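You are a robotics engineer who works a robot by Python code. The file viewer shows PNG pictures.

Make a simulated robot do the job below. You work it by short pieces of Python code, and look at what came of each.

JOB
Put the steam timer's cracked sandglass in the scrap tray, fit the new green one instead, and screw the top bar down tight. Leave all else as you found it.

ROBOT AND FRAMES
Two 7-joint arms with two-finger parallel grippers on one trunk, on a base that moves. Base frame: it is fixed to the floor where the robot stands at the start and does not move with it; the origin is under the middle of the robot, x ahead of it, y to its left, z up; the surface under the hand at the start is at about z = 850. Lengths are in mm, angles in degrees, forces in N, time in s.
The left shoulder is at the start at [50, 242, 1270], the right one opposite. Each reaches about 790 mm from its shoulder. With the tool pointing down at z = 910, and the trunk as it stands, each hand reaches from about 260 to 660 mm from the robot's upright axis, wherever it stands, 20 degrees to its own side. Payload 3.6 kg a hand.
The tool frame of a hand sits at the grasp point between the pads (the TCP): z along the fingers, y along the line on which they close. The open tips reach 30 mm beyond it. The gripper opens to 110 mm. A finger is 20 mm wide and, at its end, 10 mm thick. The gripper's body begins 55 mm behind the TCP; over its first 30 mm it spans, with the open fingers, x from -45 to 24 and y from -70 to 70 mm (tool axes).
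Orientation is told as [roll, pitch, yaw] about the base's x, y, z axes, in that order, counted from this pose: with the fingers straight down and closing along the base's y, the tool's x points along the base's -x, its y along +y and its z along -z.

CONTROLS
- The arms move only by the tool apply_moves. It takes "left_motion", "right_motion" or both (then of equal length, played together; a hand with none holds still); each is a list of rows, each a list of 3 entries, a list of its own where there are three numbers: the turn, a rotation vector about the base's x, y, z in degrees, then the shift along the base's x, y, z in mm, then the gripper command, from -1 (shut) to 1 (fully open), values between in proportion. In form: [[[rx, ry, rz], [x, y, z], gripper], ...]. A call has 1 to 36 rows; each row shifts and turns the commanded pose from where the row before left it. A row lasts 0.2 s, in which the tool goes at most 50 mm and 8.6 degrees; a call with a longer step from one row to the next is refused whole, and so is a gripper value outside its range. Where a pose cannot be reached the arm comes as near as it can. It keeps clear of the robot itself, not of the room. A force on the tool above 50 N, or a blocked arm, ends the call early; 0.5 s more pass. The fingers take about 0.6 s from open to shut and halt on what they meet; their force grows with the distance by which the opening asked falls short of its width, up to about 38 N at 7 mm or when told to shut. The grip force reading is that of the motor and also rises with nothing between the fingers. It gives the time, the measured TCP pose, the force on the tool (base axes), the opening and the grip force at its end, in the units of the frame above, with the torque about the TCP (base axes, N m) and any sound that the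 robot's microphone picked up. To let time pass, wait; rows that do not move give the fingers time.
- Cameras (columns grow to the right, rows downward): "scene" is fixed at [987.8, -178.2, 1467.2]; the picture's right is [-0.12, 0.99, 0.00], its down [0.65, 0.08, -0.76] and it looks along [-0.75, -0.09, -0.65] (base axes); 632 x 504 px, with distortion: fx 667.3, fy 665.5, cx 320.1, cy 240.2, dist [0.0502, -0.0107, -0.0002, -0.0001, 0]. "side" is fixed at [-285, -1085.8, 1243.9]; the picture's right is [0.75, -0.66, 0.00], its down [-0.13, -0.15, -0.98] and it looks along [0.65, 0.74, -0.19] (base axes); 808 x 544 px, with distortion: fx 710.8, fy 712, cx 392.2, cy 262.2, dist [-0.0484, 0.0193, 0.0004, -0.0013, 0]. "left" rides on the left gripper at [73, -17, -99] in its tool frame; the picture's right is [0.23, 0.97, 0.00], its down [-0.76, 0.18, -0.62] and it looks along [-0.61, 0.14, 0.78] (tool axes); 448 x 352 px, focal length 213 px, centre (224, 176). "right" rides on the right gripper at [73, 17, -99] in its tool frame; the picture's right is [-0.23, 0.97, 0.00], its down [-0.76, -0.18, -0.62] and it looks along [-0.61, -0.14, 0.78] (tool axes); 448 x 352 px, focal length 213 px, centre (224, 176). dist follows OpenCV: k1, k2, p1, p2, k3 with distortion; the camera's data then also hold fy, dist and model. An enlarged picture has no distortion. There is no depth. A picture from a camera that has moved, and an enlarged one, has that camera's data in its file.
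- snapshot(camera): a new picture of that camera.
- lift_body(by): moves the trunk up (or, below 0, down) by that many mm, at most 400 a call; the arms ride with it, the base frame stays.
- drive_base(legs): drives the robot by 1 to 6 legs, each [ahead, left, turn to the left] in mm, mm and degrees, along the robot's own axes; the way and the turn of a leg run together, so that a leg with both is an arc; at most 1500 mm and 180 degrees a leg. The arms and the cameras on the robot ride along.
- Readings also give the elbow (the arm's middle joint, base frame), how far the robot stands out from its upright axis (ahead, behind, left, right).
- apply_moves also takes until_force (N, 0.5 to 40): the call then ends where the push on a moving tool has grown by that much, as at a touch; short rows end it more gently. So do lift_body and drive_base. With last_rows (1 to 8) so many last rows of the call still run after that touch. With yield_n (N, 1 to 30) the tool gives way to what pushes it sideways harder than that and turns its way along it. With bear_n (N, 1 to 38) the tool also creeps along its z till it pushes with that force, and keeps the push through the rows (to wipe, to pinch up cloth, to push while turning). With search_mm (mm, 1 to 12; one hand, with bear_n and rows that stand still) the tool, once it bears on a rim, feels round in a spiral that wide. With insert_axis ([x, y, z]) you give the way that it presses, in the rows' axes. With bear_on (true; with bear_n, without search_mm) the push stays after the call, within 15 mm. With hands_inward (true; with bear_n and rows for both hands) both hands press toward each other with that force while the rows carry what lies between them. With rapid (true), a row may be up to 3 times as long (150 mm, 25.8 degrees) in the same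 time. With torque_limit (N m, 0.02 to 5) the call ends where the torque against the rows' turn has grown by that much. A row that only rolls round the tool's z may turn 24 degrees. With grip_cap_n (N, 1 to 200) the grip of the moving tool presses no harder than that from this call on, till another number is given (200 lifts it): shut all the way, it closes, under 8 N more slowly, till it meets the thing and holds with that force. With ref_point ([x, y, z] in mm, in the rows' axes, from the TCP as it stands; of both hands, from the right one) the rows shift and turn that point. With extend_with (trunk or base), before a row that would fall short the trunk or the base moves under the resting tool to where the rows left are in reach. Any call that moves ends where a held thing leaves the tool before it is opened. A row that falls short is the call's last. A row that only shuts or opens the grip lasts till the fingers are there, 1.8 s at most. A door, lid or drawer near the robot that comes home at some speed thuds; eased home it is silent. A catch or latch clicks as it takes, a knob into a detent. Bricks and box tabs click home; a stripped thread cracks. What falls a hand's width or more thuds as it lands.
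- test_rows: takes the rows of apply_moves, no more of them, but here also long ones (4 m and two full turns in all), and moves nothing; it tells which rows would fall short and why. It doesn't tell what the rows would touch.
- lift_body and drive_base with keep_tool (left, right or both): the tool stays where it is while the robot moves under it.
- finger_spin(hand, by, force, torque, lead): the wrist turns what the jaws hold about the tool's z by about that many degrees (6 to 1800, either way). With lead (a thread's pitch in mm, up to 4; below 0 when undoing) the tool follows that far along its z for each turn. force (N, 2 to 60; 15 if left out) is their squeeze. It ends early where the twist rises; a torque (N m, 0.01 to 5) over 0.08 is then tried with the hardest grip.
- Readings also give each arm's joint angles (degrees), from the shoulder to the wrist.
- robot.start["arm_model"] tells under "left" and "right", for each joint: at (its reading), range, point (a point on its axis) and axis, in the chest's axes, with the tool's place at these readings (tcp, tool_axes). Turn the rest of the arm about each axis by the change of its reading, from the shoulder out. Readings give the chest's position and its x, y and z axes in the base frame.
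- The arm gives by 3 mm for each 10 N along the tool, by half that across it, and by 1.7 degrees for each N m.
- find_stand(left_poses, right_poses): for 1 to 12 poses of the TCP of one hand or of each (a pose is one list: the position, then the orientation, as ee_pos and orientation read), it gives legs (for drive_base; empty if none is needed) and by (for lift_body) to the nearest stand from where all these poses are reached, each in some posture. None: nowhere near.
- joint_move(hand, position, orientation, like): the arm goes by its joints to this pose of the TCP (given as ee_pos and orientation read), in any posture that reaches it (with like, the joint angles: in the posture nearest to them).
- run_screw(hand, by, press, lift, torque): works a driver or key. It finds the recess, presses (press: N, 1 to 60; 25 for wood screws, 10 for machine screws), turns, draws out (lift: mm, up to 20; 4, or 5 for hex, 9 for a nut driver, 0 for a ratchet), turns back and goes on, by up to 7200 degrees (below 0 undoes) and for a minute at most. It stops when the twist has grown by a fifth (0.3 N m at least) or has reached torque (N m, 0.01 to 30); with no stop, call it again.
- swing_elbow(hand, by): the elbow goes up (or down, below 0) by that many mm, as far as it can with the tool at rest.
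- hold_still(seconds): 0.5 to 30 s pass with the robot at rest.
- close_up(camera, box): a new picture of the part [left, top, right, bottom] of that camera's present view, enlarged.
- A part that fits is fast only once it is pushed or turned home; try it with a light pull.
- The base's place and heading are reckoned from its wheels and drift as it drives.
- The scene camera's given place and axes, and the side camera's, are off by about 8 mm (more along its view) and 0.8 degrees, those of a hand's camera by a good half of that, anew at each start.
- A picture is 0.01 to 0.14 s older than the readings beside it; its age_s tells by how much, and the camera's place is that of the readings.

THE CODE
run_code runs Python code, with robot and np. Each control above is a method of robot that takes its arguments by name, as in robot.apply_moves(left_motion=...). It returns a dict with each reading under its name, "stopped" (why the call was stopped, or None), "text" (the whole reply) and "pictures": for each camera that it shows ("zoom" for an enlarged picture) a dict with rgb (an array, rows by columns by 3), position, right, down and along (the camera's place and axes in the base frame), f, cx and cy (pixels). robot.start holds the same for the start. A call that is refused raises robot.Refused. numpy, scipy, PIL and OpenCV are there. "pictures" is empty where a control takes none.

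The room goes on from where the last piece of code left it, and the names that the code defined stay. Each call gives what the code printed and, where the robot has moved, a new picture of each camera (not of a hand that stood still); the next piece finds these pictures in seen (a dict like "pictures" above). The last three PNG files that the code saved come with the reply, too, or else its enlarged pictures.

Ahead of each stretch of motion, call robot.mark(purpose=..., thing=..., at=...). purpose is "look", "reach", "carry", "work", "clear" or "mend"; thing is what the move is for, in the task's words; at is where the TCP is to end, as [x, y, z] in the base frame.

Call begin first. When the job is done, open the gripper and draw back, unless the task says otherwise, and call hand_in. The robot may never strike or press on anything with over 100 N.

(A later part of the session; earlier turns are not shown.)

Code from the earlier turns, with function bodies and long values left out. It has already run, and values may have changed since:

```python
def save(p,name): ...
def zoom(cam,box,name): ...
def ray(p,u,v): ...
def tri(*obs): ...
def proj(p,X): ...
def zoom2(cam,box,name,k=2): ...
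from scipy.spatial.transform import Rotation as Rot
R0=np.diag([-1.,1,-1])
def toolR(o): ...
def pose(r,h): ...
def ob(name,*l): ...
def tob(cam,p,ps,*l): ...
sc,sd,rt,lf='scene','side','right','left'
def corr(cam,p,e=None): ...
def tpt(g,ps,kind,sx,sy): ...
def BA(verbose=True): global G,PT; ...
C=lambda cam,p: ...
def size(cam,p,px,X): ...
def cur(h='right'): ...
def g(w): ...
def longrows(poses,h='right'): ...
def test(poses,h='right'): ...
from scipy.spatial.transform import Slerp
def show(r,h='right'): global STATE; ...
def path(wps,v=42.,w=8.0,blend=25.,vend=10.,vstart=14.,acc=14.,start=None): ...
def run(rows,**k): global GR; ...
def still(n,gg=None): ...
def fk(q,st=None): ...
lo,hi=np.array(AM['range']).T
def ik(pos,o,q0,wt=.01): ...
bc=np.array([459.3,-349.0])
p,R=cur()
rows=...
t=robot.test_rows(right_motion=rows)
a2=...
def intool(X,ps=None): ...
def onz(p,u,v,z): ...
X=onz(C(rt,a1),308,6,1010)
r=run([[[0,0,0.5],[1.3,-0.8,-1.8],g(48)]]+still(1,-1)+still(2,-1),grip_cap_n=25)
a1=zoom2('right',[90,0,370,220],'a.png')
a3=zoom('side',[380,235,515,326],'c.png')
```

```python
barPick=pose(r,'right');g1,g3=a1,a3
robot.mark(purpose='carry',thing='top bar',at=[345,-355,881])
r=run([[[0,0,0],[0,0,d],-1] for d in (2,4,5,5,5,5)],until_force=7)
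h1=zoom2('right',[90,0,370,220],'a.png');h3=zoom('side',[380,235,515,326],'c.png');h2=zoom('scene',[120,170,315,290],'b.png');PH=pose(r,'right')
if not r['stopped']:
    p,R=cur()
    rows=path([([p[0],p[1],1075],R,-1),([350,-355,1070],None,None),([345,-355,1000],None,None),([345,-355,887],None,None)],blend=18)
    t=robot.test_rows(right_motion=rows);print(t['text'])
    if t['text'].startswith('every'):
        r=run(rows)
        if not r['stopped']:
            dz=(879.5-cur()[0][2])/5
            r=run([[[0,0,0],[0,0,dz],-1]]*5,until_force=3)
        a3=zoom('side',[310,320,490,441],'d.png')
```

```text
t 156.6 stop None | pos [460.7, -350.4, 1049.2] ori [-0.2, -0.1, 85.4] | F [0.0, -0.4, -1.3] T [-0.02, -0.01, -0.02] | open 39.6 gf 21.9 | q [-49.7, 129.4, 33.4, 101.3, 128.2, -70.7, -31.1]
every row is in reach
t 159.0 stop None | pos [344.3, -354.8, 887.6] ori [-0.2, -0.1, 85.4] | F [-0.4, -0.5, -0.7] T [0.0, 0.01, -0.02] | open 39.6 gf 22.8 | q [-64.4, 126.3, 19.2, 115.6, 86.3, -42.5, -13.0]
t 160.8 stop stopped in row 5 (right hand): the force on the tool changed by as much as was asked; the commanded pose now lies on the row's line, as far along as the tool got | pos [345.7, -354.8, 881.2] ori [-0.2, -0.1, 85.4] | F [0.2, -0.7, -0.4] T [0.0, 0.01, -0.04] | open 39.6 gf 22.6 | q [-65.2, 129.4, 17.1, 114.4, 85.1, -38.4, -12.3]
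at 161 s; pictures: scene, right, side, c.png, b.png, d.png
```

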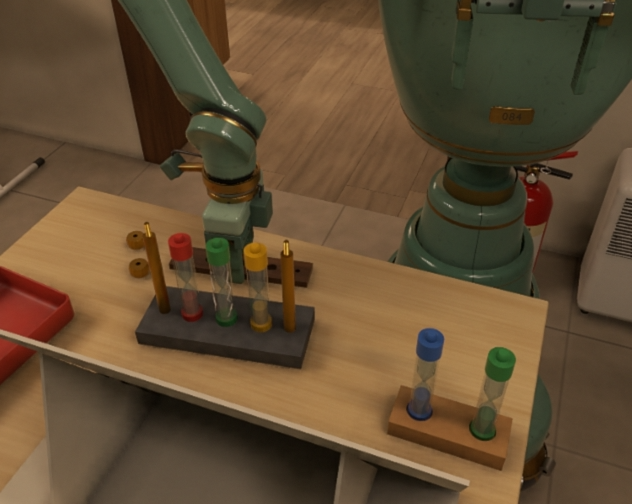

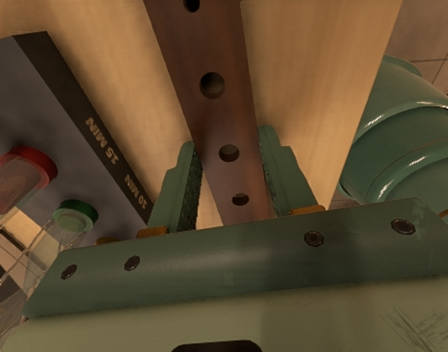

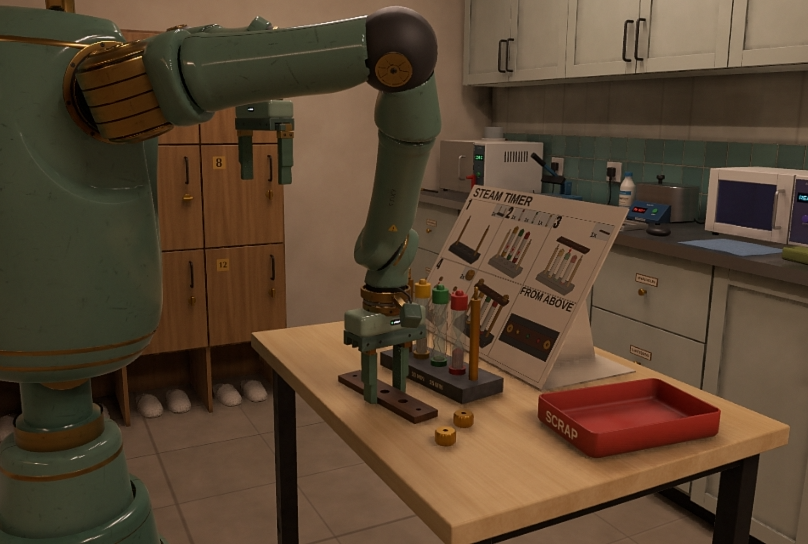

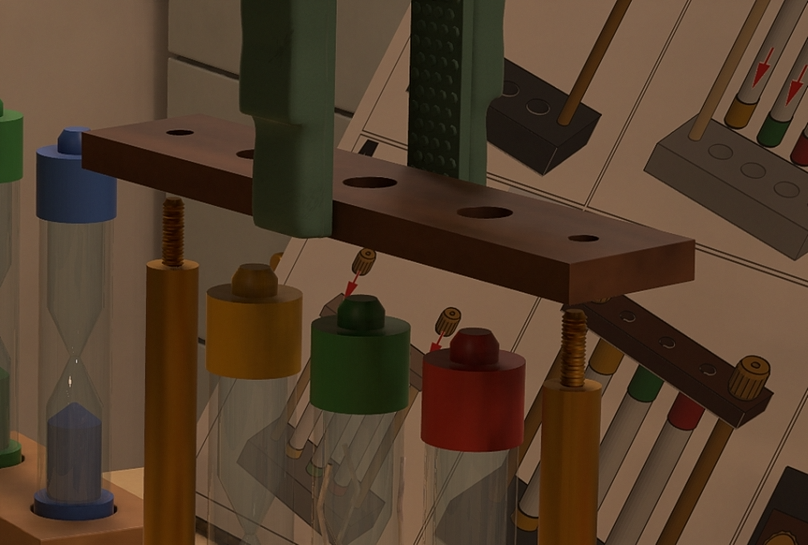

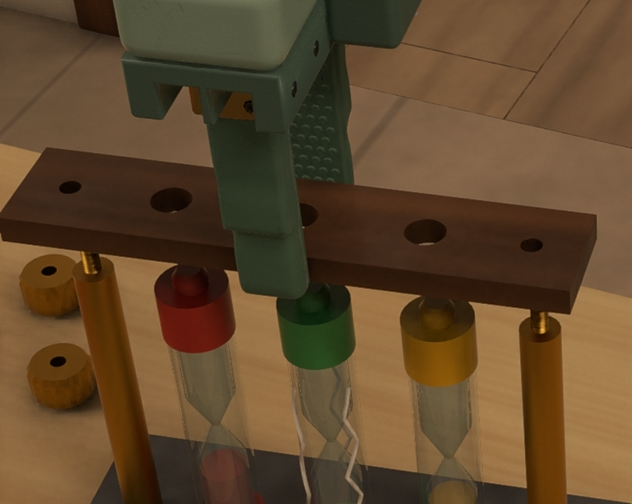

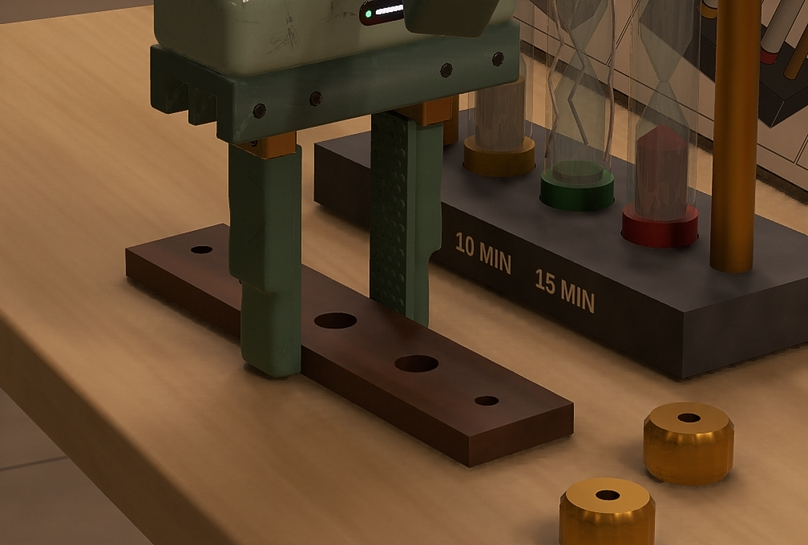

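```python
barPut=pose(r,'right')
k2=zoom('scene',[160,205,280,300],'b.png');k3=zoom('side',[380,260,515,351],'c.png')
def box(x,y,z,n=7): return np.array(np.meshgrid(np.linspace(*x,n),np.linspace(*y,2*n+1),np.linspace(*z,n))).reshape(3,-1).T
def handpts(op):
    return np.vstack([box((-24,24),(-68,68),(-115,-55)),box((-46,-24),(-22,22),(-100,-55)),box((50,98),(-8,42),(-125,-75)),box((-45,45),(-45,45),(-230,-115)),
      box((-10,10),(op/2,op/2+13),(-55,30),9),box((-10,10),(-op/2-13,-op/2),(-55,30),9)])
CYL={'studR':(452.5,-426.7,7,1011),'studL':(466.5,-271,7,1011),'red':(455.8,-391.5,12.5,1000),'yel':(463.2,-306,12.5,1000),'grn':(459.5,-348.8,12.5,1000),'nR':(367.5,-489,14,866),'nL':(311,-511,14,866),'spB':(565.8,-119.3,12.5,995),'spG':(581.8,-55.3,12.5,995)}
tc=np.array([522,-634.5]);tu=np.array([.935,-.355]);tv=np.array([.355,.935])
def clear(pts,skip=()):
    o={}
    for n,(x,y,rr,zt) in CYL.items():
        if n in skip: continue
        o[n]=np.hypot(np.maximum(np.hypot(pts[:,0]-x,pts[:,1]-y)-rr,0),np.maximum(pts[:,2]-zt,0)).min()
    a=np.abs((pts[:,:2]-tc)@tu)-98;b=np.abs((pts[:,:2]-tc)@tv)-66
    sd_=np.hypot(np.maximum(a,0),np.maximum(b,0))+np.minimum(np.maximum(a,b),0)
    o['rim']=np.hypot(np.maximum(np.abs(sd_)-3,0),np.maximum(pts[:,2]-885,0)).min();o['table']=pts[:,2].min()-850
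    A=np.array([538,-484,852.]);B=np.array([643,-78.6,852]);T=np.array([785,-116.8,1114]);n=np.cross(T-B,B-A);n/=np.linalg.norm(n);n*=np.sign(n[2]);u=(B-A)/np.linalg.norm(B-A)
    o['card']=np.hypot(np.maximum((pts-A)@n,0),np.maximum(-(pts-A)@u,0)).min()
    return o
def check(rows,start=None,extra=None,skip=(),op=None):
    p,R=cur() if start is None else start;m={}
    for rv,d,gg in rows:
        for k in range(3):
            p=p+np.array(d)/3;R=Rot.from_rotvec(np.radians(rv)/3).as_matrix()@R
            H=handpts(op or (gg+1)*55);H=H if extra is None else np.vstack([H,extra])
            for n,v in clear(p+H@R.T,skip).items(): m[n]=min(m.get(n,1e9),round(float(v),1))
    print({n:v for n,v in m.items() if v<45});return p,R
Rz=lambda a:Rot.from_euler('z',a,degrees=True).as_matrix()
Ry=lambda a:Rot.from_euler('y',a,degrees=True).as_matrix()
th=42
Rg=toolR([0,0,85])@Ry(-th);print(Rg.round(2))
cr=np.array([459.5,-348.8,980.]);pg=cr-24*Rg[:,2];print(pg)
p,R=cur();GR=g(54)
rowsA=path([([p[0],p[1],925],R,None),([352,-380,1050],toolR([0,0,85])@Ry(-20),None),(pg-55*Rg[:,2]+[0,0,15],Rg,g(48)),(pg,Rg,None)],blend=20);print(len(rowsA));check(rowsA)
print(robot.test_rows(right_motion=rowsA)['text'])
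GR=-1
gl=np.array([[12.5*np.cos(a),12.5*np.sin(a),z] for a in np.linspace(0,6.28,12) for z in np.linspace(-122,20,20)]);glT=(gl+cr-pg)@Rg
az=-30
Rt=toolR([0,0,180+az])@Ry(90-th);print(Rt.round(2),(Rt@Rg.T@[0,0,-1]).round(2))
dirn=np.array([np.cos(np.radians(az)),np.sin(np.radians(az)),0])
ct=np.r_[tc-8*tu,867]-51*dirn;pt=ct-24*Rt[:,2];print(ct,pt)
slp=Slerp([0,1],Rot.from_matrix([Rg,Rt]))
wB=[(pg+[0,0,165],Rg,None),([440,-480,1150],slp(.35).as_matrix(),None),([pt[0],pt[1],1020],slp(.85).as_matrix(),None),(pt+[0,0,70],Rt,None),(pt+[0,0,8],Rt,None)]
rowsB=path(wB,start=(pg,Rg));print(len(rowsB));check(rowsB,(pg,Rg),glT,('grn',),25)
t=test([([345,-355,1000],R),(pg+[0,0,60],Rg),(pg,Rg)]+[(a,b) for a,b,c in wB]+[(pt-[0,0,4],Rt)])
```

```text
[[-0.06 -1.    0.06]
 [-0.74  0.09  0.67]
 [-0.67  0.   -0.74]]
[ 458.1003542  -364.7980247   997.83547581]
11
{'studR': 11.7, 'red': 13.5, 'yel': 27.1, 'grn': 11.5, 'table': 5.6}
right hand would fall short: row 9, 11 (row 9: joint 1, 5 at its end (1 is at the shoulder); short by 21.0 mm and 1.0 degrees; another posture of the arm reaches the last pose; with extend_with the robot looks for a place from which the rows are in reach)
[[ 0.58 -0.5   0.64]
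 [-0.33 -0.87 -0.37]
 [ 0.74  0.   -0.67]] [ 0.87 -0.5   0.  ]
[ 470.35270441 -606.16        867.        ] [ 454.90672927 -597.24226209  883.05913455]
22
{'studR': 4.2, 'red': 6.4, 'yel': 18.4, 'rim': 7.0, 'table': 12.4}
right hand would fall short: row 3, 4, 8, 9 (row 3: joint 1, 5 at its end (1 is at the shoulder); short by 48.0 mm and 0.0 degrees; another posture of the arm reaches the last pose; with extend_with the robot looks for a place from which the rows are in reach)
at 161 s; pictures: scene, side, b.png, c.png
```

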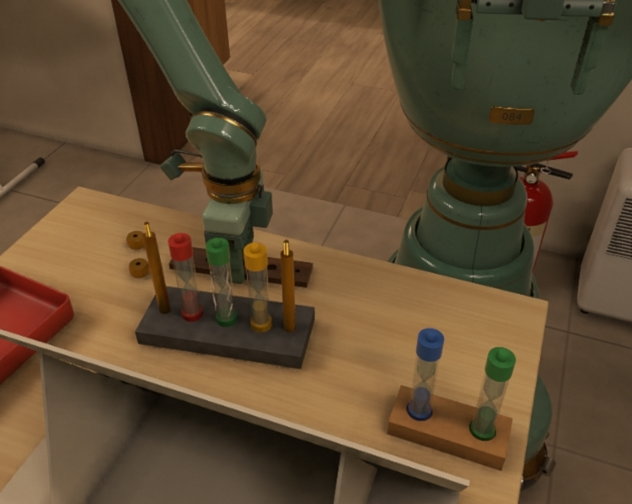

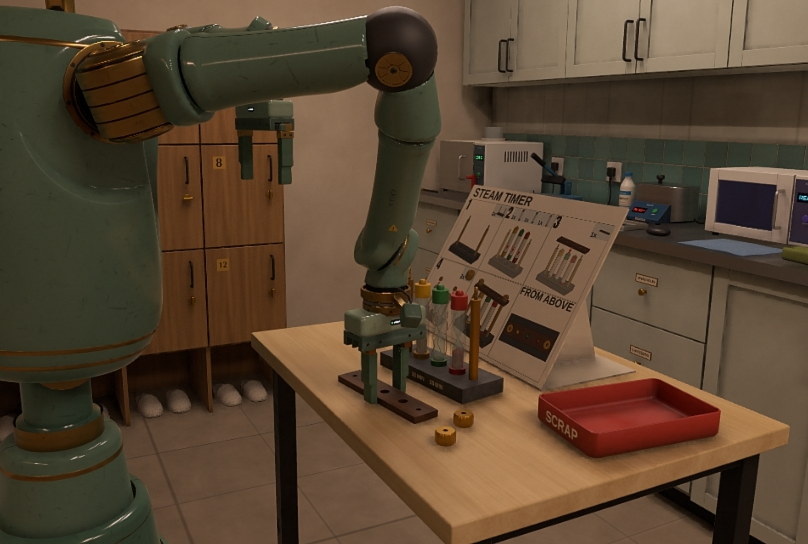

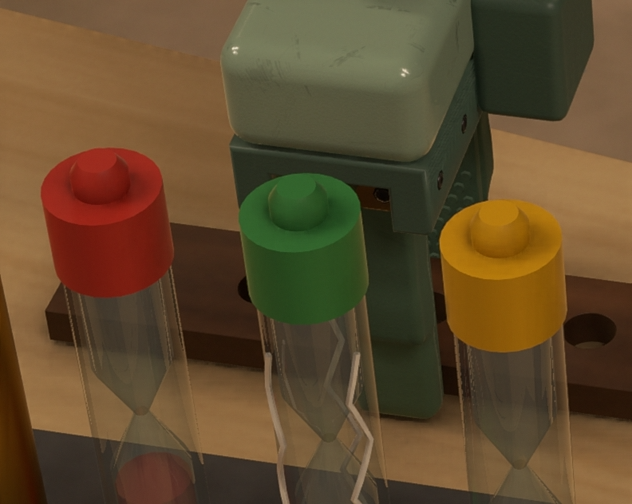

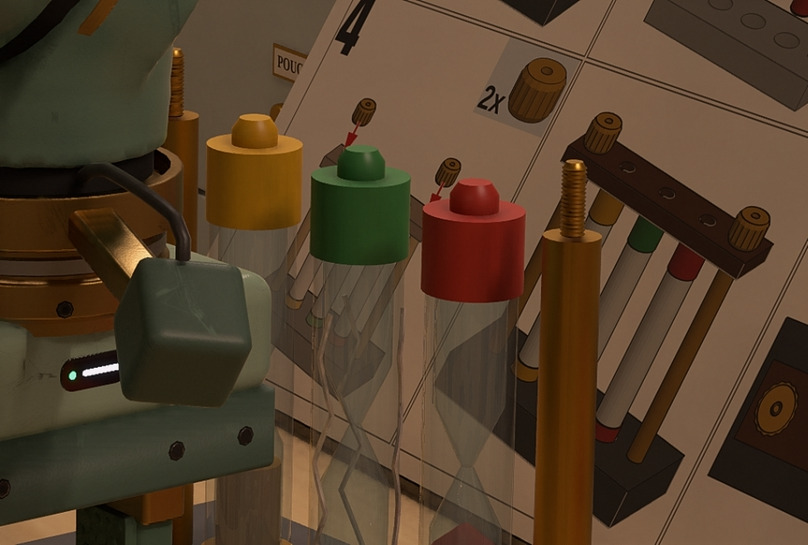

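```python
for n,a,b in [('red',(97,163),(474,182)),('grn',(297,187),(361,148)),('yel',(499,214),(255,117))]:
    print(n,tri((C(sc,k2),*a),(C(sd,k3),*b)))
rng=np.random.default_rng(0)
def sols(pos,Rm,n=25):
    out=[]
    for i in range(n):
        q,e,el=ik(np.array(pos,float),Rm,rng.uniform(lo,hi),wt=.001)
        if e<1: out.append((round(float(np.minimum(q-lo,hi-q).min())),q.round().tolist(),el.tolist()))
    for o in sorted(out,reverse=True)[:7]: print('  ',o)
print('grasp');sols(pg,Rg)
print('lift');sols(pg+[0,0,160],Rg)
print('tray');sols(pt,Rt)
print('spare');sols([582,-55,1000],toolR([0,0,85]))
```

```text
red (array([ 456.3, -391.1,  998.4]), [0.3, 0.3])
grn (array([ 459.9, -348.3,  998.7]), [0.0, 0.0])
yel (array([ 463.7, -305.6,  998.8]), [0.0, 0.0])
grasp
   (47, [31.0, 54.0, -18.0, 83.0, -117.0, 109.0, 67.0], [159.0, -490.0, 1115.0])
   (38, [29.0, 50.0, -10.0, 83.0, -126.0, 116.0, 64.0], [161.0, -476.0, 1097.0])
   (32, [31.0, 53.0, -16.0, 83.0, 132.0, -110.0, -42.0], [159.0, -487.0, 1112.0])
   (28, [36.0, 60.0, -30.0, 83.0, 136.0, -99.0, -49.0], [158.0, -506.0, 1143.0])
   (14, [29.0, 32.0, 11.0, 83.0, 133.0, -150.0, -18.0], [184.0, -413.0, 1047.0])
   (10, [-56.0, 135.0, 4.0, 83.0, -2.0, 62.0, 32.0], [258.0, -460.0, 1356.0])
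   (2, [114.0, 62.0, -145.0, 83.0, -38.0, 63.0, 57.0], [209.0, -511.0, 1302.0])
lift
   (55, [92.0, 74.0, -83.0, 89.0, -81.0, 98.0, 78.0], [162.0, -535.0, 1272.0])
   (26, [-33.0, 121.0, 18.0, 89.0, -40.0, 78.0, 63.0], [172.0, -506.0, 1389.0])
   (20, [124.0, -3.0, 123.0, 89.0, 28.0, 128.0, -22.0], [330.0, -251.0, 1411.0])
   (19, [-47.0, 110.0, 44.0, 89.0, -60.0, 85.0, 73.0], [162.0, -528.0, 1336.0])
   (18, [128.0, 0.0, 129.0, 89.0, 28.0, 120.0, -15.0], [319.0, -267.0, 1430.0])
   (18, [128.0, 0.0, 129.0, 89.0, 28.0, 119.0, -15.0], [319.0, -267.0, 1430.0])
   (18, [-48.0, 110.0, 46.0, 89.0, -60.0, 85.0, 73.0], [162.0, -528.0, 1334.0])
tray
   (58, [4.0, 68.0, -25.0, 86.0, 26.0, -40.0, -98.0], [75.0, -526.0, 1142.0])
   (27, [76.0, 76.0, -120.0, 86.0, 11.0, -35.0, -54.0], [140.0, -538.0, 1226.0])
   (26, [1.0, 36.0, 16.0, 86.0, 35.0, -54.0, -146.0], [59.0, -432.0, 1023.0])
   (21, [80.0, 5.0, 126.0, 86.0, 1.0, -63.0, 90.0], [344.0, -292.0, 1180.0])
   (21, [66.0, -2.0, 108.0, 86.0, 8.0, -67.0, 112.0], [321.0, -258.0, 1117.0])
   (19, [59.0, -4.0, 98.0, 86.0, 12.0, -69.0, 122.0], [300.0, -249.0, 1086.0])
   (18, [51.0, -5.0, 90.0, 86.0, 16.0, -70.0, 131.0], [278.0, -246.0, 1058.0])
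spare
   (27, [90.0, 4.0, -100.0, 49.0, 122.0, -95.0, -12.0], [361.0, -234.0, 1243.0])
   (27, [90.0, 4.0, -100.0, 49.0, 122.0, -95.0, -12.0], [361.0, -234.0, 1242.0])
   (27, [89.0, 4.0, -97.0, 49.0, -119.0, 97.0, 111.0], [360.0, -235.0, 1237.0])
   (27, [88.0, 4.0, -95.0, 49.0, 118.0, -98.0, -10.0], [360.0, -235.0, 1234.0])
   (27, [88.0, 4.0, -95.0, 49.0, -121.0, 98.0, 110.0], [360.0, -235.0, 1234.0])
   (25, [96.0, 2.0, -114.0, 49.0, -98.0, 86.0, 114.0], [362.0, -227.0, 1267.0])
   (25, [96.0, 2.0, -116.0, 49.0, 134.0, -86.0, -16.0], [362.0, -226.0, 1269.0])
at 161 s; pictures: none, as the robot has not moved
```

```python
mid_=(lo+hi)/2
def follow(poses,q):
    q=np.array(q,float)
    for (p0,R0_),(p1,R1) in zip(poses[:-1],poses[1:]):
        sl=Slerp([0,1],Rot.from_matrix([R0_,R1]))
        for t in np.linspace(0,1,7)[1:]:
            q,e,el=ik(np.array(p0)*(1-t)+np.array(p1)*t,sl(t).as_matrix(),q+.03*(mid_-q))
        print(np.round(p1),q,e,el)
    return q
q=follow([(pg,Rg),(pg,Rg)]+[(a,b) for a,b,c in wB]+[(pt,Rt),(pt+[0,0,200],Rt),([520,-300,1100],toolR([0,0,100])),([582,-55,1060],toolR([0,0,85]))],[31,53,-16,83,132,-110,-42])
print()
q=follow([(pg,Rg),(pg,Rg)]+[(a,b) for a,b,c in wB]+[(pt,Rt),(pt+[0,0,200],Rt),([520,-300,1100],toolR([0,0,100])),([582,-55,1060],toolR([0,0,85]))],[31,54,-18,83,-117,109,67])
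p,R=cur()
for via in ([345,-355,1050],[330,-420,1000],[320,-470,980]):
    print(via);t=test([([345,-355,925],R),(via,R),(pg-55*Rg[:,2]+[0,0,15],Rg),(pg,Rg)]+[(a,b) for a,b,c in wB]+[(pt-[0,0,4],Rt)])
```

```text
[ 458. -365.  998.] [  31.5   54.8  -18.9   83.1  133.2 -107.8  -43.2] 0.0 [ 158. -492. 1118.]
[ 458. -365. 1163.] [  55.    64.5  -28.5   88.6  152.8 -119.5  -21.9] 0.0 [ 179. -518. 1199.]
[ 440 -480 1150] [  53.    72.9  -25.8   90.1  137.1 -128.3  -49.7] 0.0 [ 144. -537. 1224.]
[ 455. -597. 1020.] [   7.4   87.2  -18.2   97.    71.9  -56.7 -102.2] 0.0 [  78. -553. 1250.]
[ 455. -597.  953.] [  2.8  80.3 -24.6  96.   35.1 -43.9 -92.4] 0.0 [  73. -548. 1208.]
[ 455. -597.  891.] [  8.3  71.6 -32.3  87.1  25.6 -39.1 -92.4] 0.0 [  81. -533. 1161.]
[ 455. -597.  883.] [ 11.8  71.8 -37.7  85.7  23.4 -37.9 -89.4] 0.0 [  86. -533. 1162.]
[ 455. -597. 1083.] [ 15.6 100.5 -31.9 106.5  55.9 -46.1 -94. ] 0.0 [  65. -552. 1319.]
[ 520 -300 1100] [  78.    45.3  -61.3   87.3  126.8 -134.1  -13. ] 0.0 [ 281. -446. 1218.]
[ 582  -55 1060] [  83.     3.8  -69.    51.8  110.  -121.5    1.1] 0.0 [ 358. -236. 1220.]

[ 458. -365.  998.] [  34.8   59.1  -27.3   83.  -107.3  101.1   70. ] 0.0 [ 158. -503. 1137.]
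[ 458. -365. 1163.] [  58.7   66.9  -35.1   88.6 -103.2  115.2   78. ] 0.0 [ 175. -523. 1211.]
[ 440 -480 1150] [  69.9   78.4  -49.6   90.1 -121.2  116.8   44.7] 0.0 [ 134. -543. 1255.]
[ 455. -597. 1020.] [  46.1   88.9  -58.8   97.  -136.9   54.5   49.8] 0.0 [  81. -554. 1260.]
[ 455. -597.  953.] [  -6.8   73.    -6.8   94.9 -162.    46.9   48.1] 7.2 [  59. -540. 1174.]
[ 455. -597.  891.] [  -2.6   58.6   -4.6   85.1 -162.    42.5   33.9] 13.8 [  57. -507. 1106.]
[ 455. -597.  883.] [  -2.1   56.4   -3.7   83.6 -162.    41.9   31.6] 14.2 [  57. -501. 1097.]
[ 455. -597. 1083.] [ -24.4   77.    27.5  106.5 -154.7   66.1   32.8] 0.0 [  44. -549. 1210.]
[ 520 -300 1100] [-55.2 139.8  45.4  87.3 -88.   81.7  89.9] 0.0 [ 277. -428. 1381.]
[ 582  -55 1060] [-64.  145.   60.5  99.3 -93.7  61.8 136.6] 132.7 [ 306. -400. 1358.]
[345, -355, 1050]
right hand would fall short: row 3, 4, 9, 10 (row 3: joint 1, 5 at its end (1 is at the shoulder); short by 5.0 mm and 2.0 degrees; another posture of the arm reaches the last pose; with extend_with the robot looks for a place from which the rows are in reach)
[330, -420, 1000]
right hand would fall short: row 3, 4, 9, 10 (row 3: joint 1, 5 at its end (1 is at the shoulder); short by 5.0 mm and 2.0 degrees; another posture of the arm reaches the last pose; with extend_with the robot looks for a place from which the rows are in reach)
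[320, -470, 980]
right hand would fall short: row 3, 4, 9, 10 (row 3: joint 1, 5 at its end (1 is at the shoulder); short by 6.0 mm and 2.0 degrees; another posture of the arm reaches the last pose; with extend_with the robot looks for a place from which the rows are in reach)
at 161 s; pictures: scene, side
```

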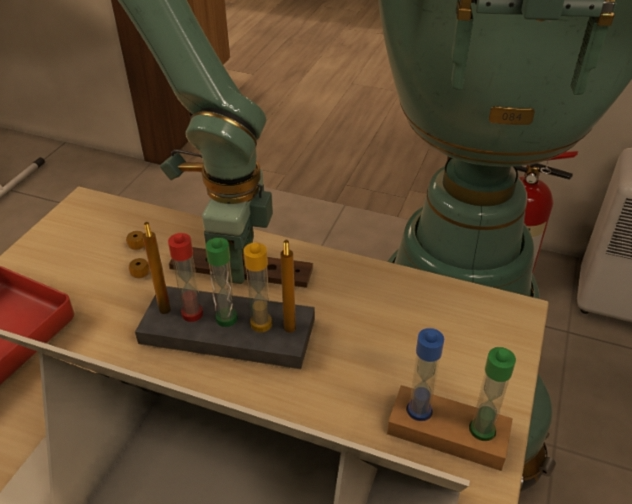

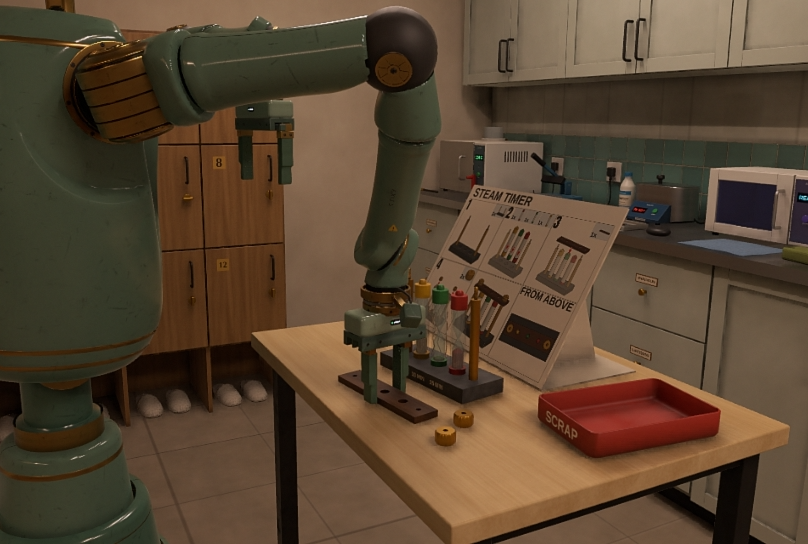

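```python
p,R=cur()
robot.mark(purpose='clear',thing='top bar',at=[350,-375,1095])
GR=g(54)
r=run(still(1)+path([([p[0],p[1],940],R,None),([350,-375,1095],None,g(48))],vend=20))
pre=pg-55*Rg[:,2]+[0,0,55]
qpre,e,el=ik(pre,Rg,np.array([42,55,-18,88,140,-120,-30.]));print(pre,qpre,e,el)
q0=np.array(r['right_joint angles'])
for t in np.linspace(0,1,9):
    a,b,pts=fk(q0*(1-t)+qpre*t);c=clear(a+handpts(48)@b.T);print(a.round(),b[:,2].round(2),pts[3].round(),min(c,key=c.get),round(min(c.values())))
```

```text
t 163.1 stop None | pos [348.0, -373.5, 1092.4] ori [0.1, 0.0, 85.2] | F [-0.2, -0.4, -0.5] T [0.0, 0.02, -0.01] | open 48.4 gf 0.0 | q [-13.8, 125.3, 1.9, 125.9, 127.1, -65.8, -30.9]
[ 454.89283258 -401.46016463 1093.70844121] [  40.3   60.8  -16.5   82.9  147.2 -122.4  -30.8] 0.0 [ 165. -511. 1160.]
[ 347. -373. 1093.] [ 0. -0. -1.] [ 134. -496. 1436.] red 87
[ 362. -403. 1108.] [ 0.05  0.05 -1.  ] [ 107. -520. 1407.] studR 83
[ 372. -427. 1117.] [ 0.09  0.13 -0.99] [  87. -537. 1371.] studR 86
[ 379. -445. 1119.] [ 0.12  0.21 -0.97] [  76. -549. 1332.] studR 87
[ 388. -455. 1116.] [ 0.14  0.31 -0.94] [  76. -554. 1290.] studR 84
[ 399. -455. 1109.] [ 0.14  0.41 -0.9 ] [  85. -553. 1250.] studR 74
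[ 414. -446. 1101.] [ 0.13  0.5  -0.85] [ 104. -545. 1213.] studR 61
[ 433. -428. 1096.] [ 0.1   0.59 -0.8 ] [ 131. -531. 1182.] studR 54
[ 455. -401. 1094.] [ 0.06  0.67 -0.74] [ 165. -511. 1160.] red 66
at 163 s; pictures: scene, right, side
```

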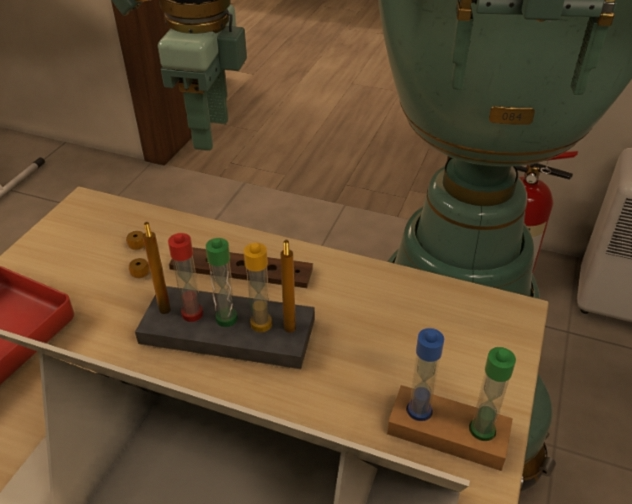

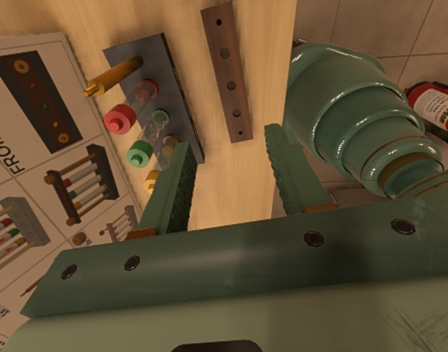

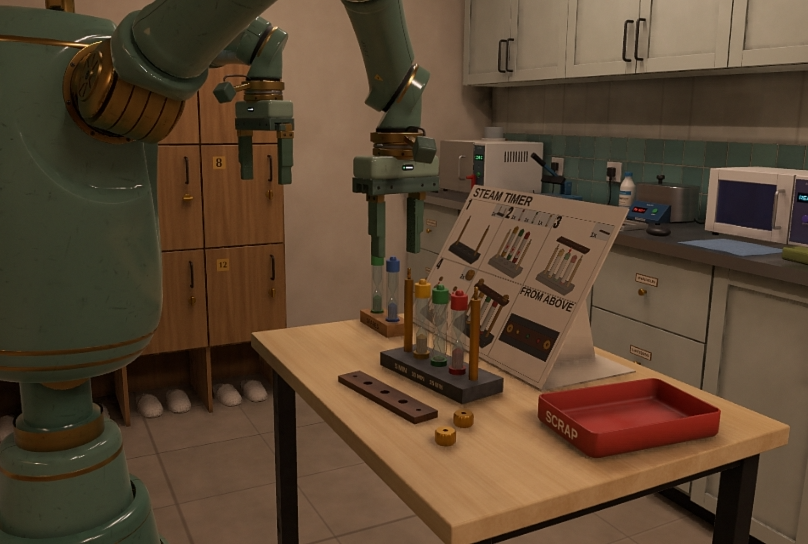

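```python
def eul(R): return Rot.from_matrix(R@R0.T).as_euler('xyz',degrees=True)
robot.mark(purpose='reach',thing='cracked sandglass',at=[float(x) for x in pg.round(1)])
r=robot.joint_move(hand='right',position=pre.tolist(),orientation=eul(Rg).tolist(),like=qpre.tolist());show(r);print(eul(Rg))
print(cur()[1].round(2))
t=test([(pg,Rg)]+[(a,b) for a,b,c in wB]+[(pt-[0,0,4],Rt)])
```

```text
t 165.5 stop None | pos [454.4, -400.1, 1094.2] ori [0.2, -42.1, 84.6] | F [0.0, -0.8, 0.4] T [0.0, -0.01, 0.0] | open 48.4 gf 0.1 | q [41.2, 62.2, -18.8, 82.9, 147.7, -120.4, -32.1]
[  0. -42.  85.]
[[-0.07 -1.    0.06]
 [-0.74  0.09  0.67]
 [-0.67  0.   -0.74]]
every row is in reach
at 165 s; pictures: scene, right, side
```

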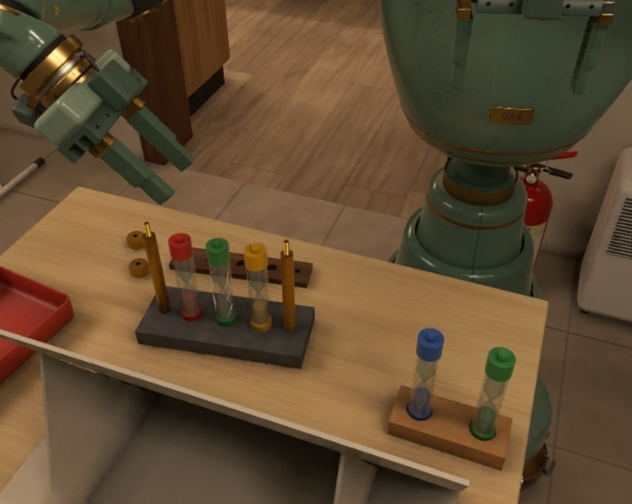

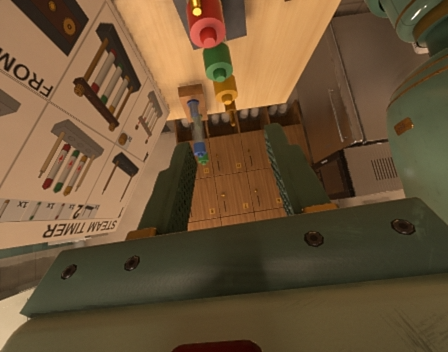

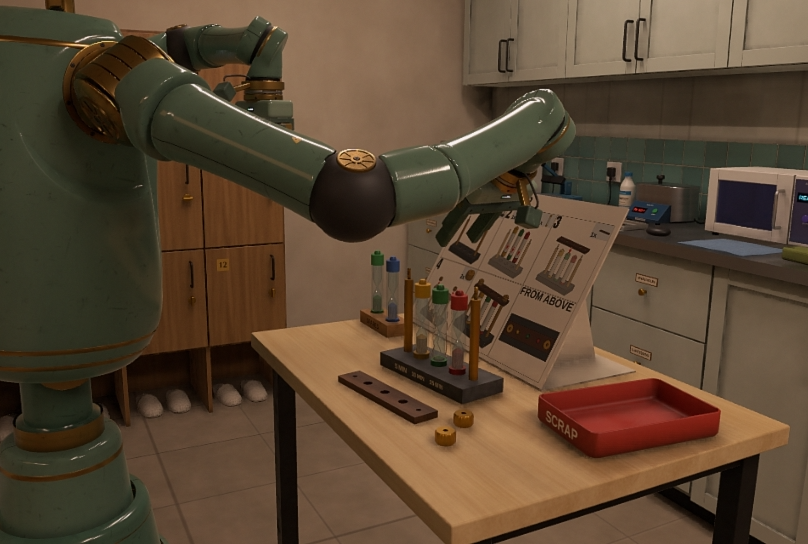

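```python
cr=np.array([459.8,-348.5,980.5]);pg=cr-24*Rg[:,2]
rows=path([(pg-22*Rg[:,2]+[0,0,12],Rg,g(44)),(pg,Rg,None)],blend=15,v=30,vend=7,acc=9);check(rows)
r=run(rows)
a1=zoom2('right',[150,70,310,196],'a.png')
a2=zoom('scene',[110,170,290,314],'b.png')
a3=zoom('side',[390,230,555,341],'c.png')
print(intool(cr))
```

```text
{'studR': 12.2, 'red': 11.9, 'yel': 25.5, 'grn': 9.2}
t 167.1 stop None | pos [460.1, -365.8, 997.5] ori [0.0, -42.0, 85.3] | F [0.3, 0.2, 0.8] T [0.02, 0.03, -0.01] | open 45.7 gf 0.1 | q [31.3, 53.4, -16.8, 82.6, 133.0, -110.7, -42.0]
[-1.42  1.72 24.15]
at 167 s; pictures: scene, right, side, a.png, b.png, c.png
```

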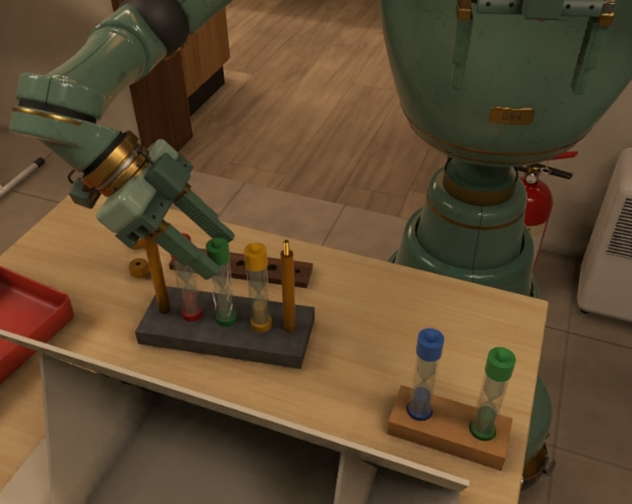

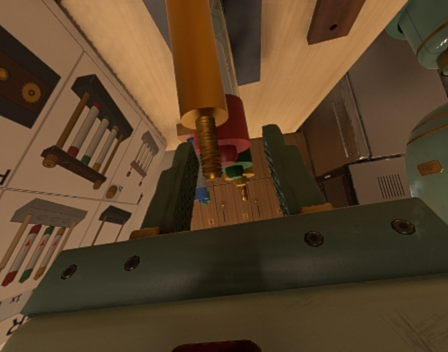

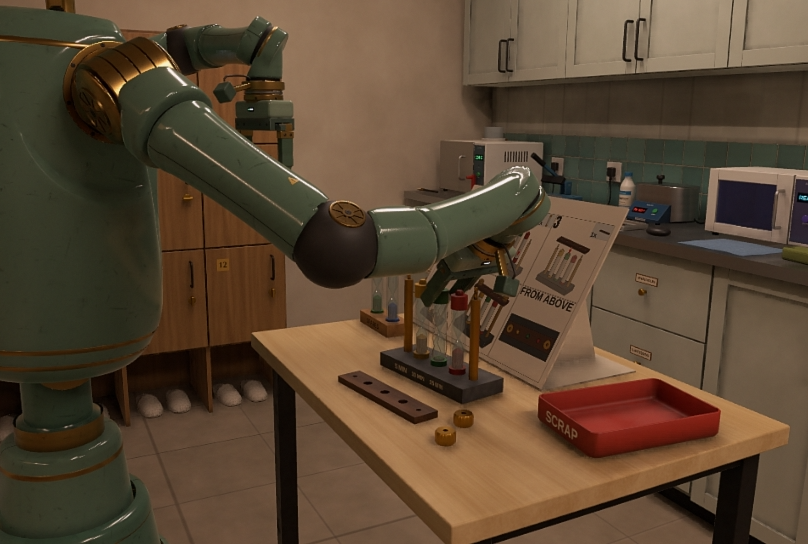

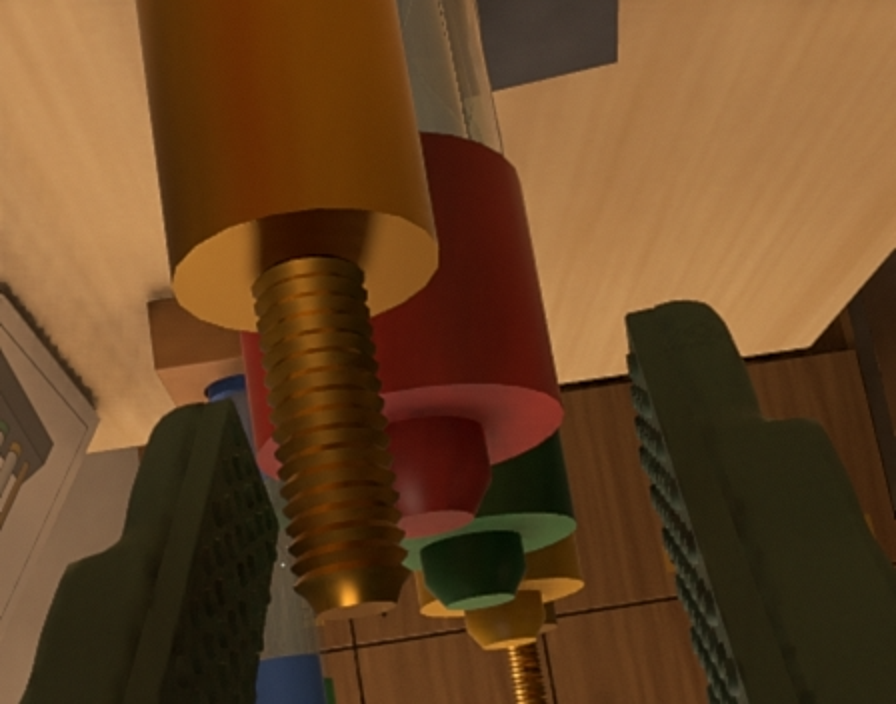

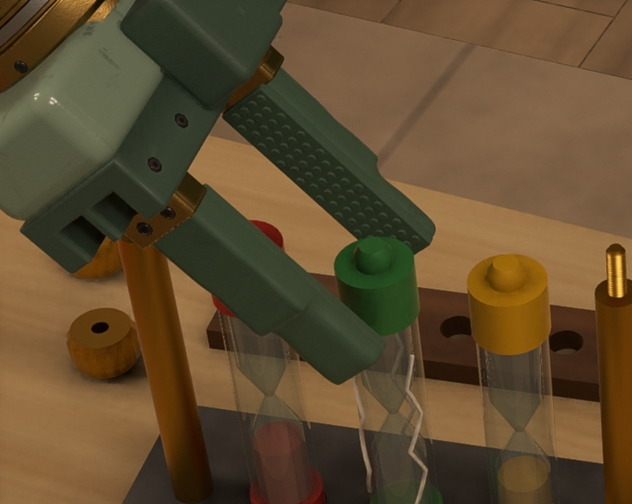

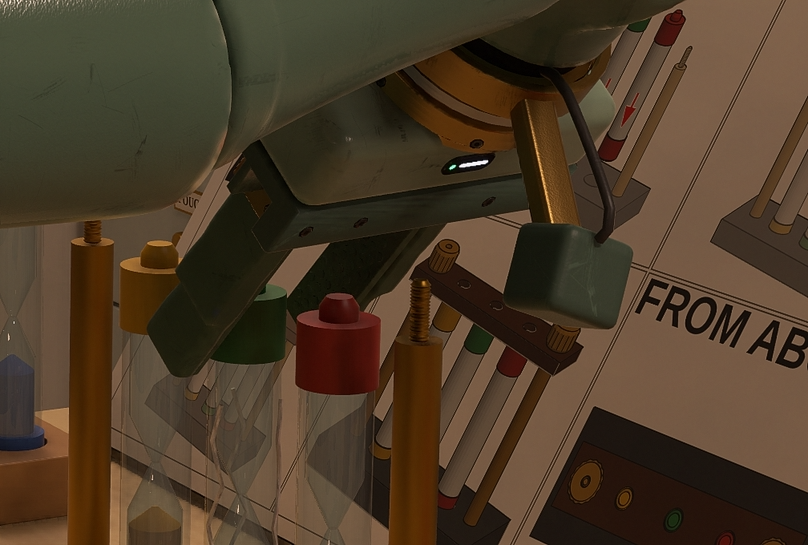

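```python
pk=np.array([459.9,-348.3,998.7]);print(proj(C(rt,a1),pk))
o,d=ray(C(rt,a1),480,601);X=o+d*((pk-o)@d);ty=intool(X)[1];print(X,intool(X))
p,R=cur()
sh=R[:,1]*float(np.clip(ty,-2.5,2.5))+np.array([.1,1.2,.3])
r=run([[[0,0,0],sh.tolist(),g(34)]]+still(3,-1),grip_cap_n=20);print(r.get('right_mean force'))
a1=zoom2('right',[150,70,310,196],'a.png')
a2=zoom('scene',[160,205,280,300],'b.png')
```

```text
[483.1792629  597.51257605]
[ 460.33133366 -348.31498364  999.03276653] [-13.99   1.2   10.53]
t 168.9 stop None | pos [458.3, -364.2, 998.9] ori [-0.2, -42.1, 85.4] | F [1.0, 0.0, 1.8] T [0.06, -0.05, 0.01] | open 24.0 gf 17.7 | q [30.5, 52.9, -15.4, 83.3, 132.8, -111.4, -41.2]
[0.21, 0.28, 1.53]
at 169 s; pictures: scene, right, side, a.png, b.png
```

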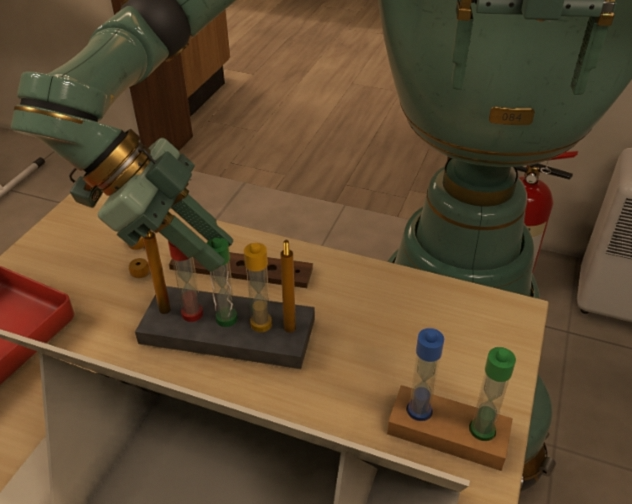

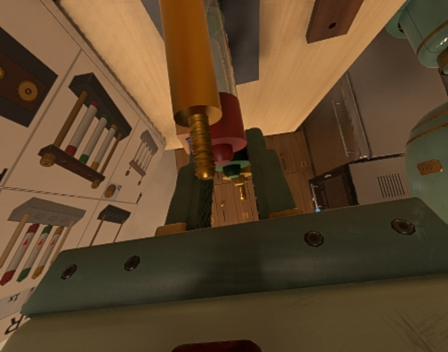

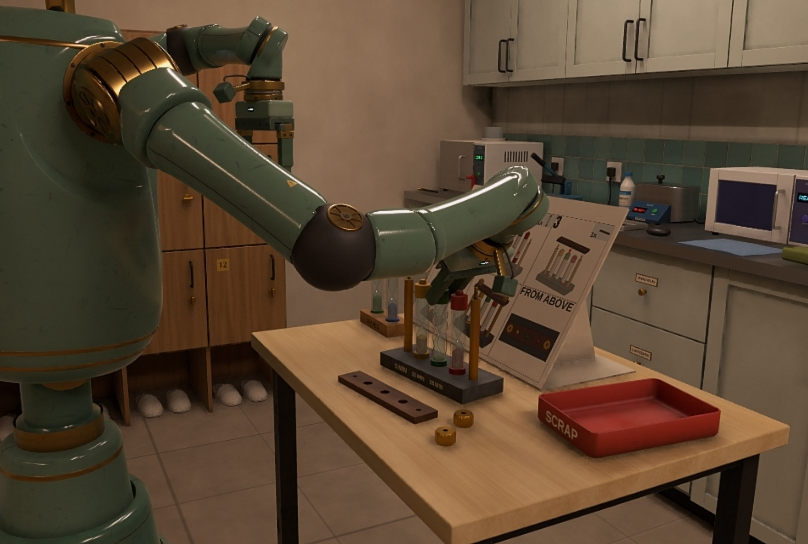

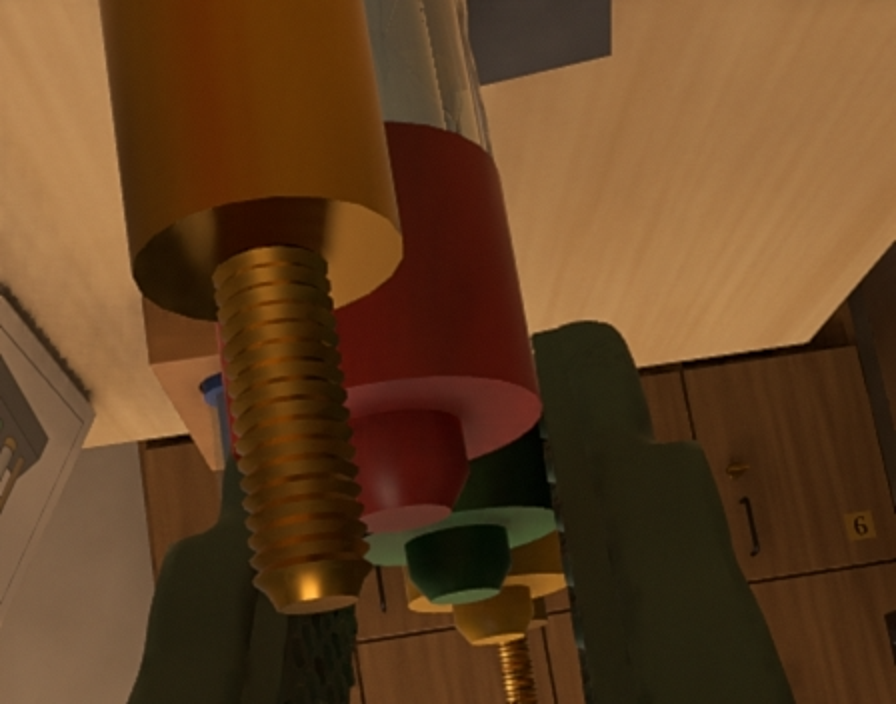

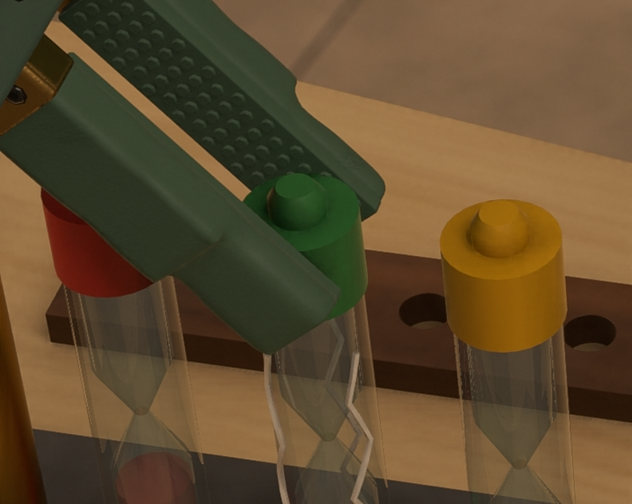

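```python
p,R=cur();glT=(gl+np.array([459.9,-348.3,980.5])-p)@R;crT=intool([459.9,-348.3,980.5]);print(crT)
robot.mark(purpose='carry',thing='cracked sandglass',at=[float(x) for x in pt.round()])
r=run([[[0,0,0],[0,0,d],-1] for d in (2,4,5,5,5,5)],until_force=8)
a2=zoom('scene',[160,270,280,365],'b.png')
a3=zoom('side',[380,295,515,386],'c.png')
p,R=cur()
wB=[([425,-368,1085],Rg,None),([400,-470,1110],slp(.3).as_matrix(),None),([440,-585,1030],slp(.8).as_matrix(),None),(pt+[0,0,70],Rt,None),(pt+[0,0,8],Rt,None)]
rowsB=path(wB);print(len(rowsB));check(rowsB[1:],(p+rowsB[0][1],R),glT,('grn',),25)
print(robot.test_rows(right_motion=rowsB)['text'])
```

```text
[ 0.48 -0.23 24.36]
t 170.8 stop None | pos [458.0, -364.8, 1024.4] ori [0.1, -42.0, 85.3] | F [-0.2, 0.0, -0.2] T [-0.01, -0.02, 0.0] | open 24.0 gf 17.5 | q [32.8, 55.3, -16.4, 85.3, 136.0, -112.5, -37.8]
19
{'studR': 4.1, 'red': 3.1, 'yel': 21.5, 'rim': 7.0, 'table': 12.9}
every row is in reach
at 171 s; pictures: scene, right, side, b.png, c.png
```

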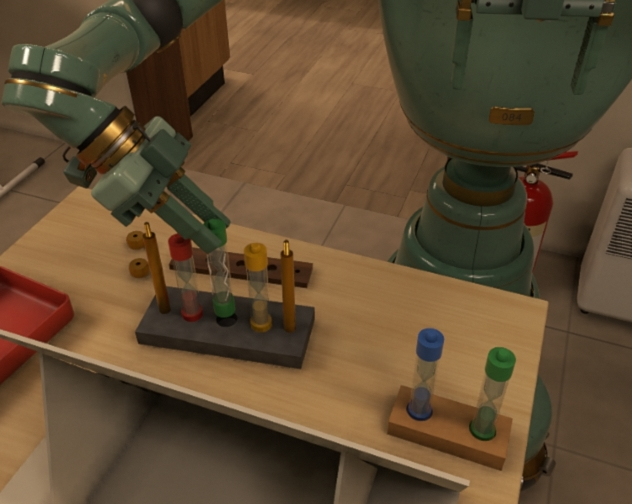

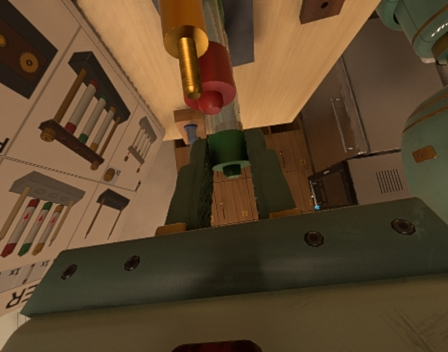

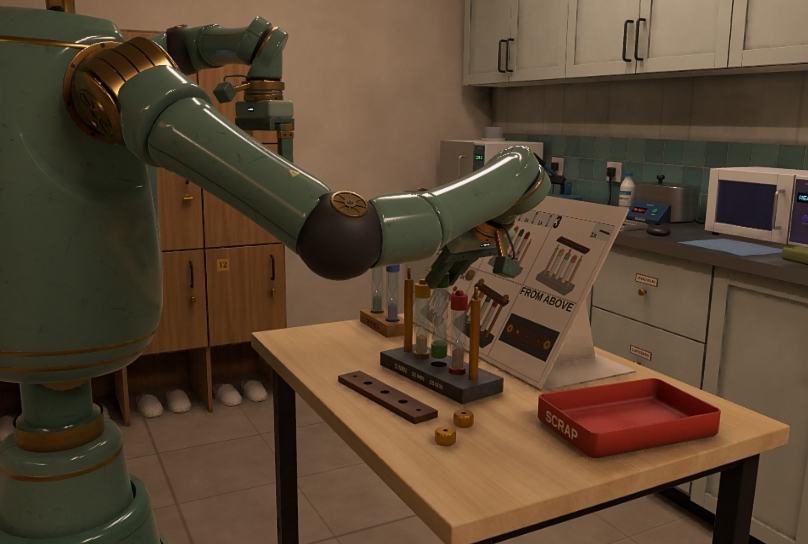

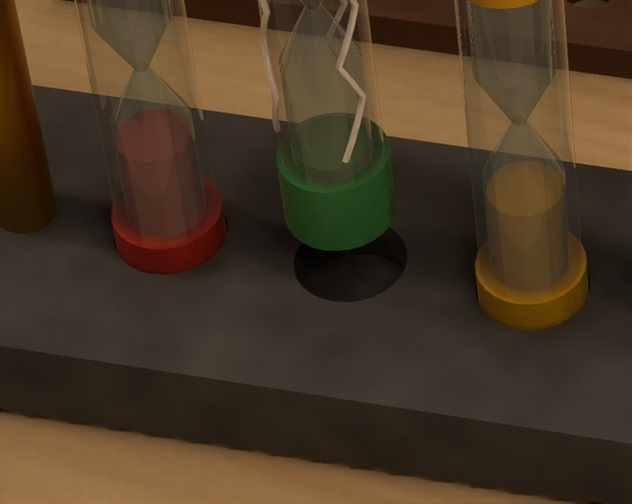

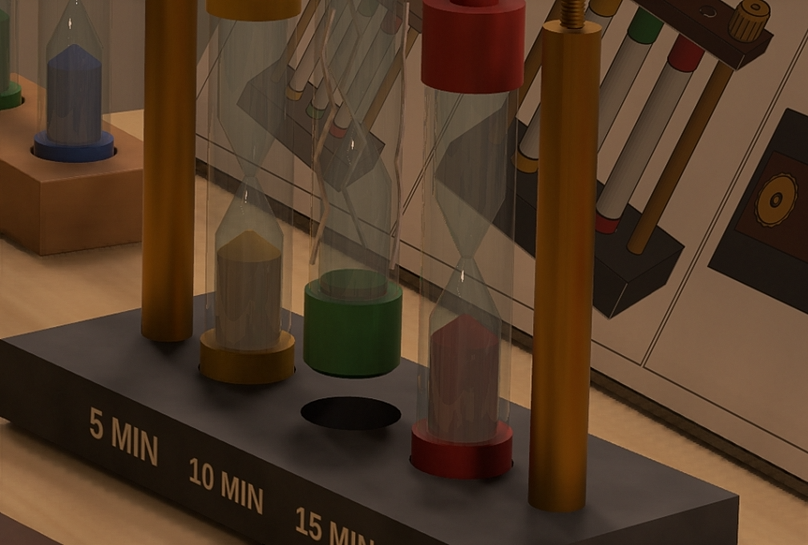

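```python
SOCK,e=tri((C(sc,a2),351,258),(C(sd,a3),351,413));print('socket',SOCK,e)
for off in (-8,-2,4,10):
    ct=np.r_[tc+off*tu,866]-51*dirn;pt=ct-Rt@crT
    print(off,pt.round(),clear(pt+handpts(40)@Rt.T)['rim'].round(1),clear(pt+glT@Rt.T+[0,0,20])['rim'].round(1))
ct=np.r_[tc-8*tu,866]-51*dirn;pt=ct-Rt@crT
wB=[([385,-358,1080],Rg,None),([370,-470,1105],slp(.3).as_matrix(),None),([425,-590,1030],slp(.8).as_matrix(),None),(pt+[0,0,70],Rt,None),(pt+[0,0,12],Rt,None)]
rowsB=path(wB);print(len(rowsB));check(rowsB,None,glT,('grn',),25)
print(robot.test_rows(right_motion=rowsB)['text'])
```

```text
socket [ 459.5 -348.4  874. ] [0.0, 0.0]
-8 [ 454. -597.  882.] 0.0 14.9
-2 [ 460. -599.  882.] 3.4 20.9
4 [ 466. -601.  882.] 5.2 18.9
10 [ 471. -604.  882.] 9.1 12.9
20
{'studR': 38.3, 'red': 17.9, 'yel': 18.8, 'rim': 6.9, 'table': 15.8}
every row is in reach
at 171 s; pictures: scene, side
```

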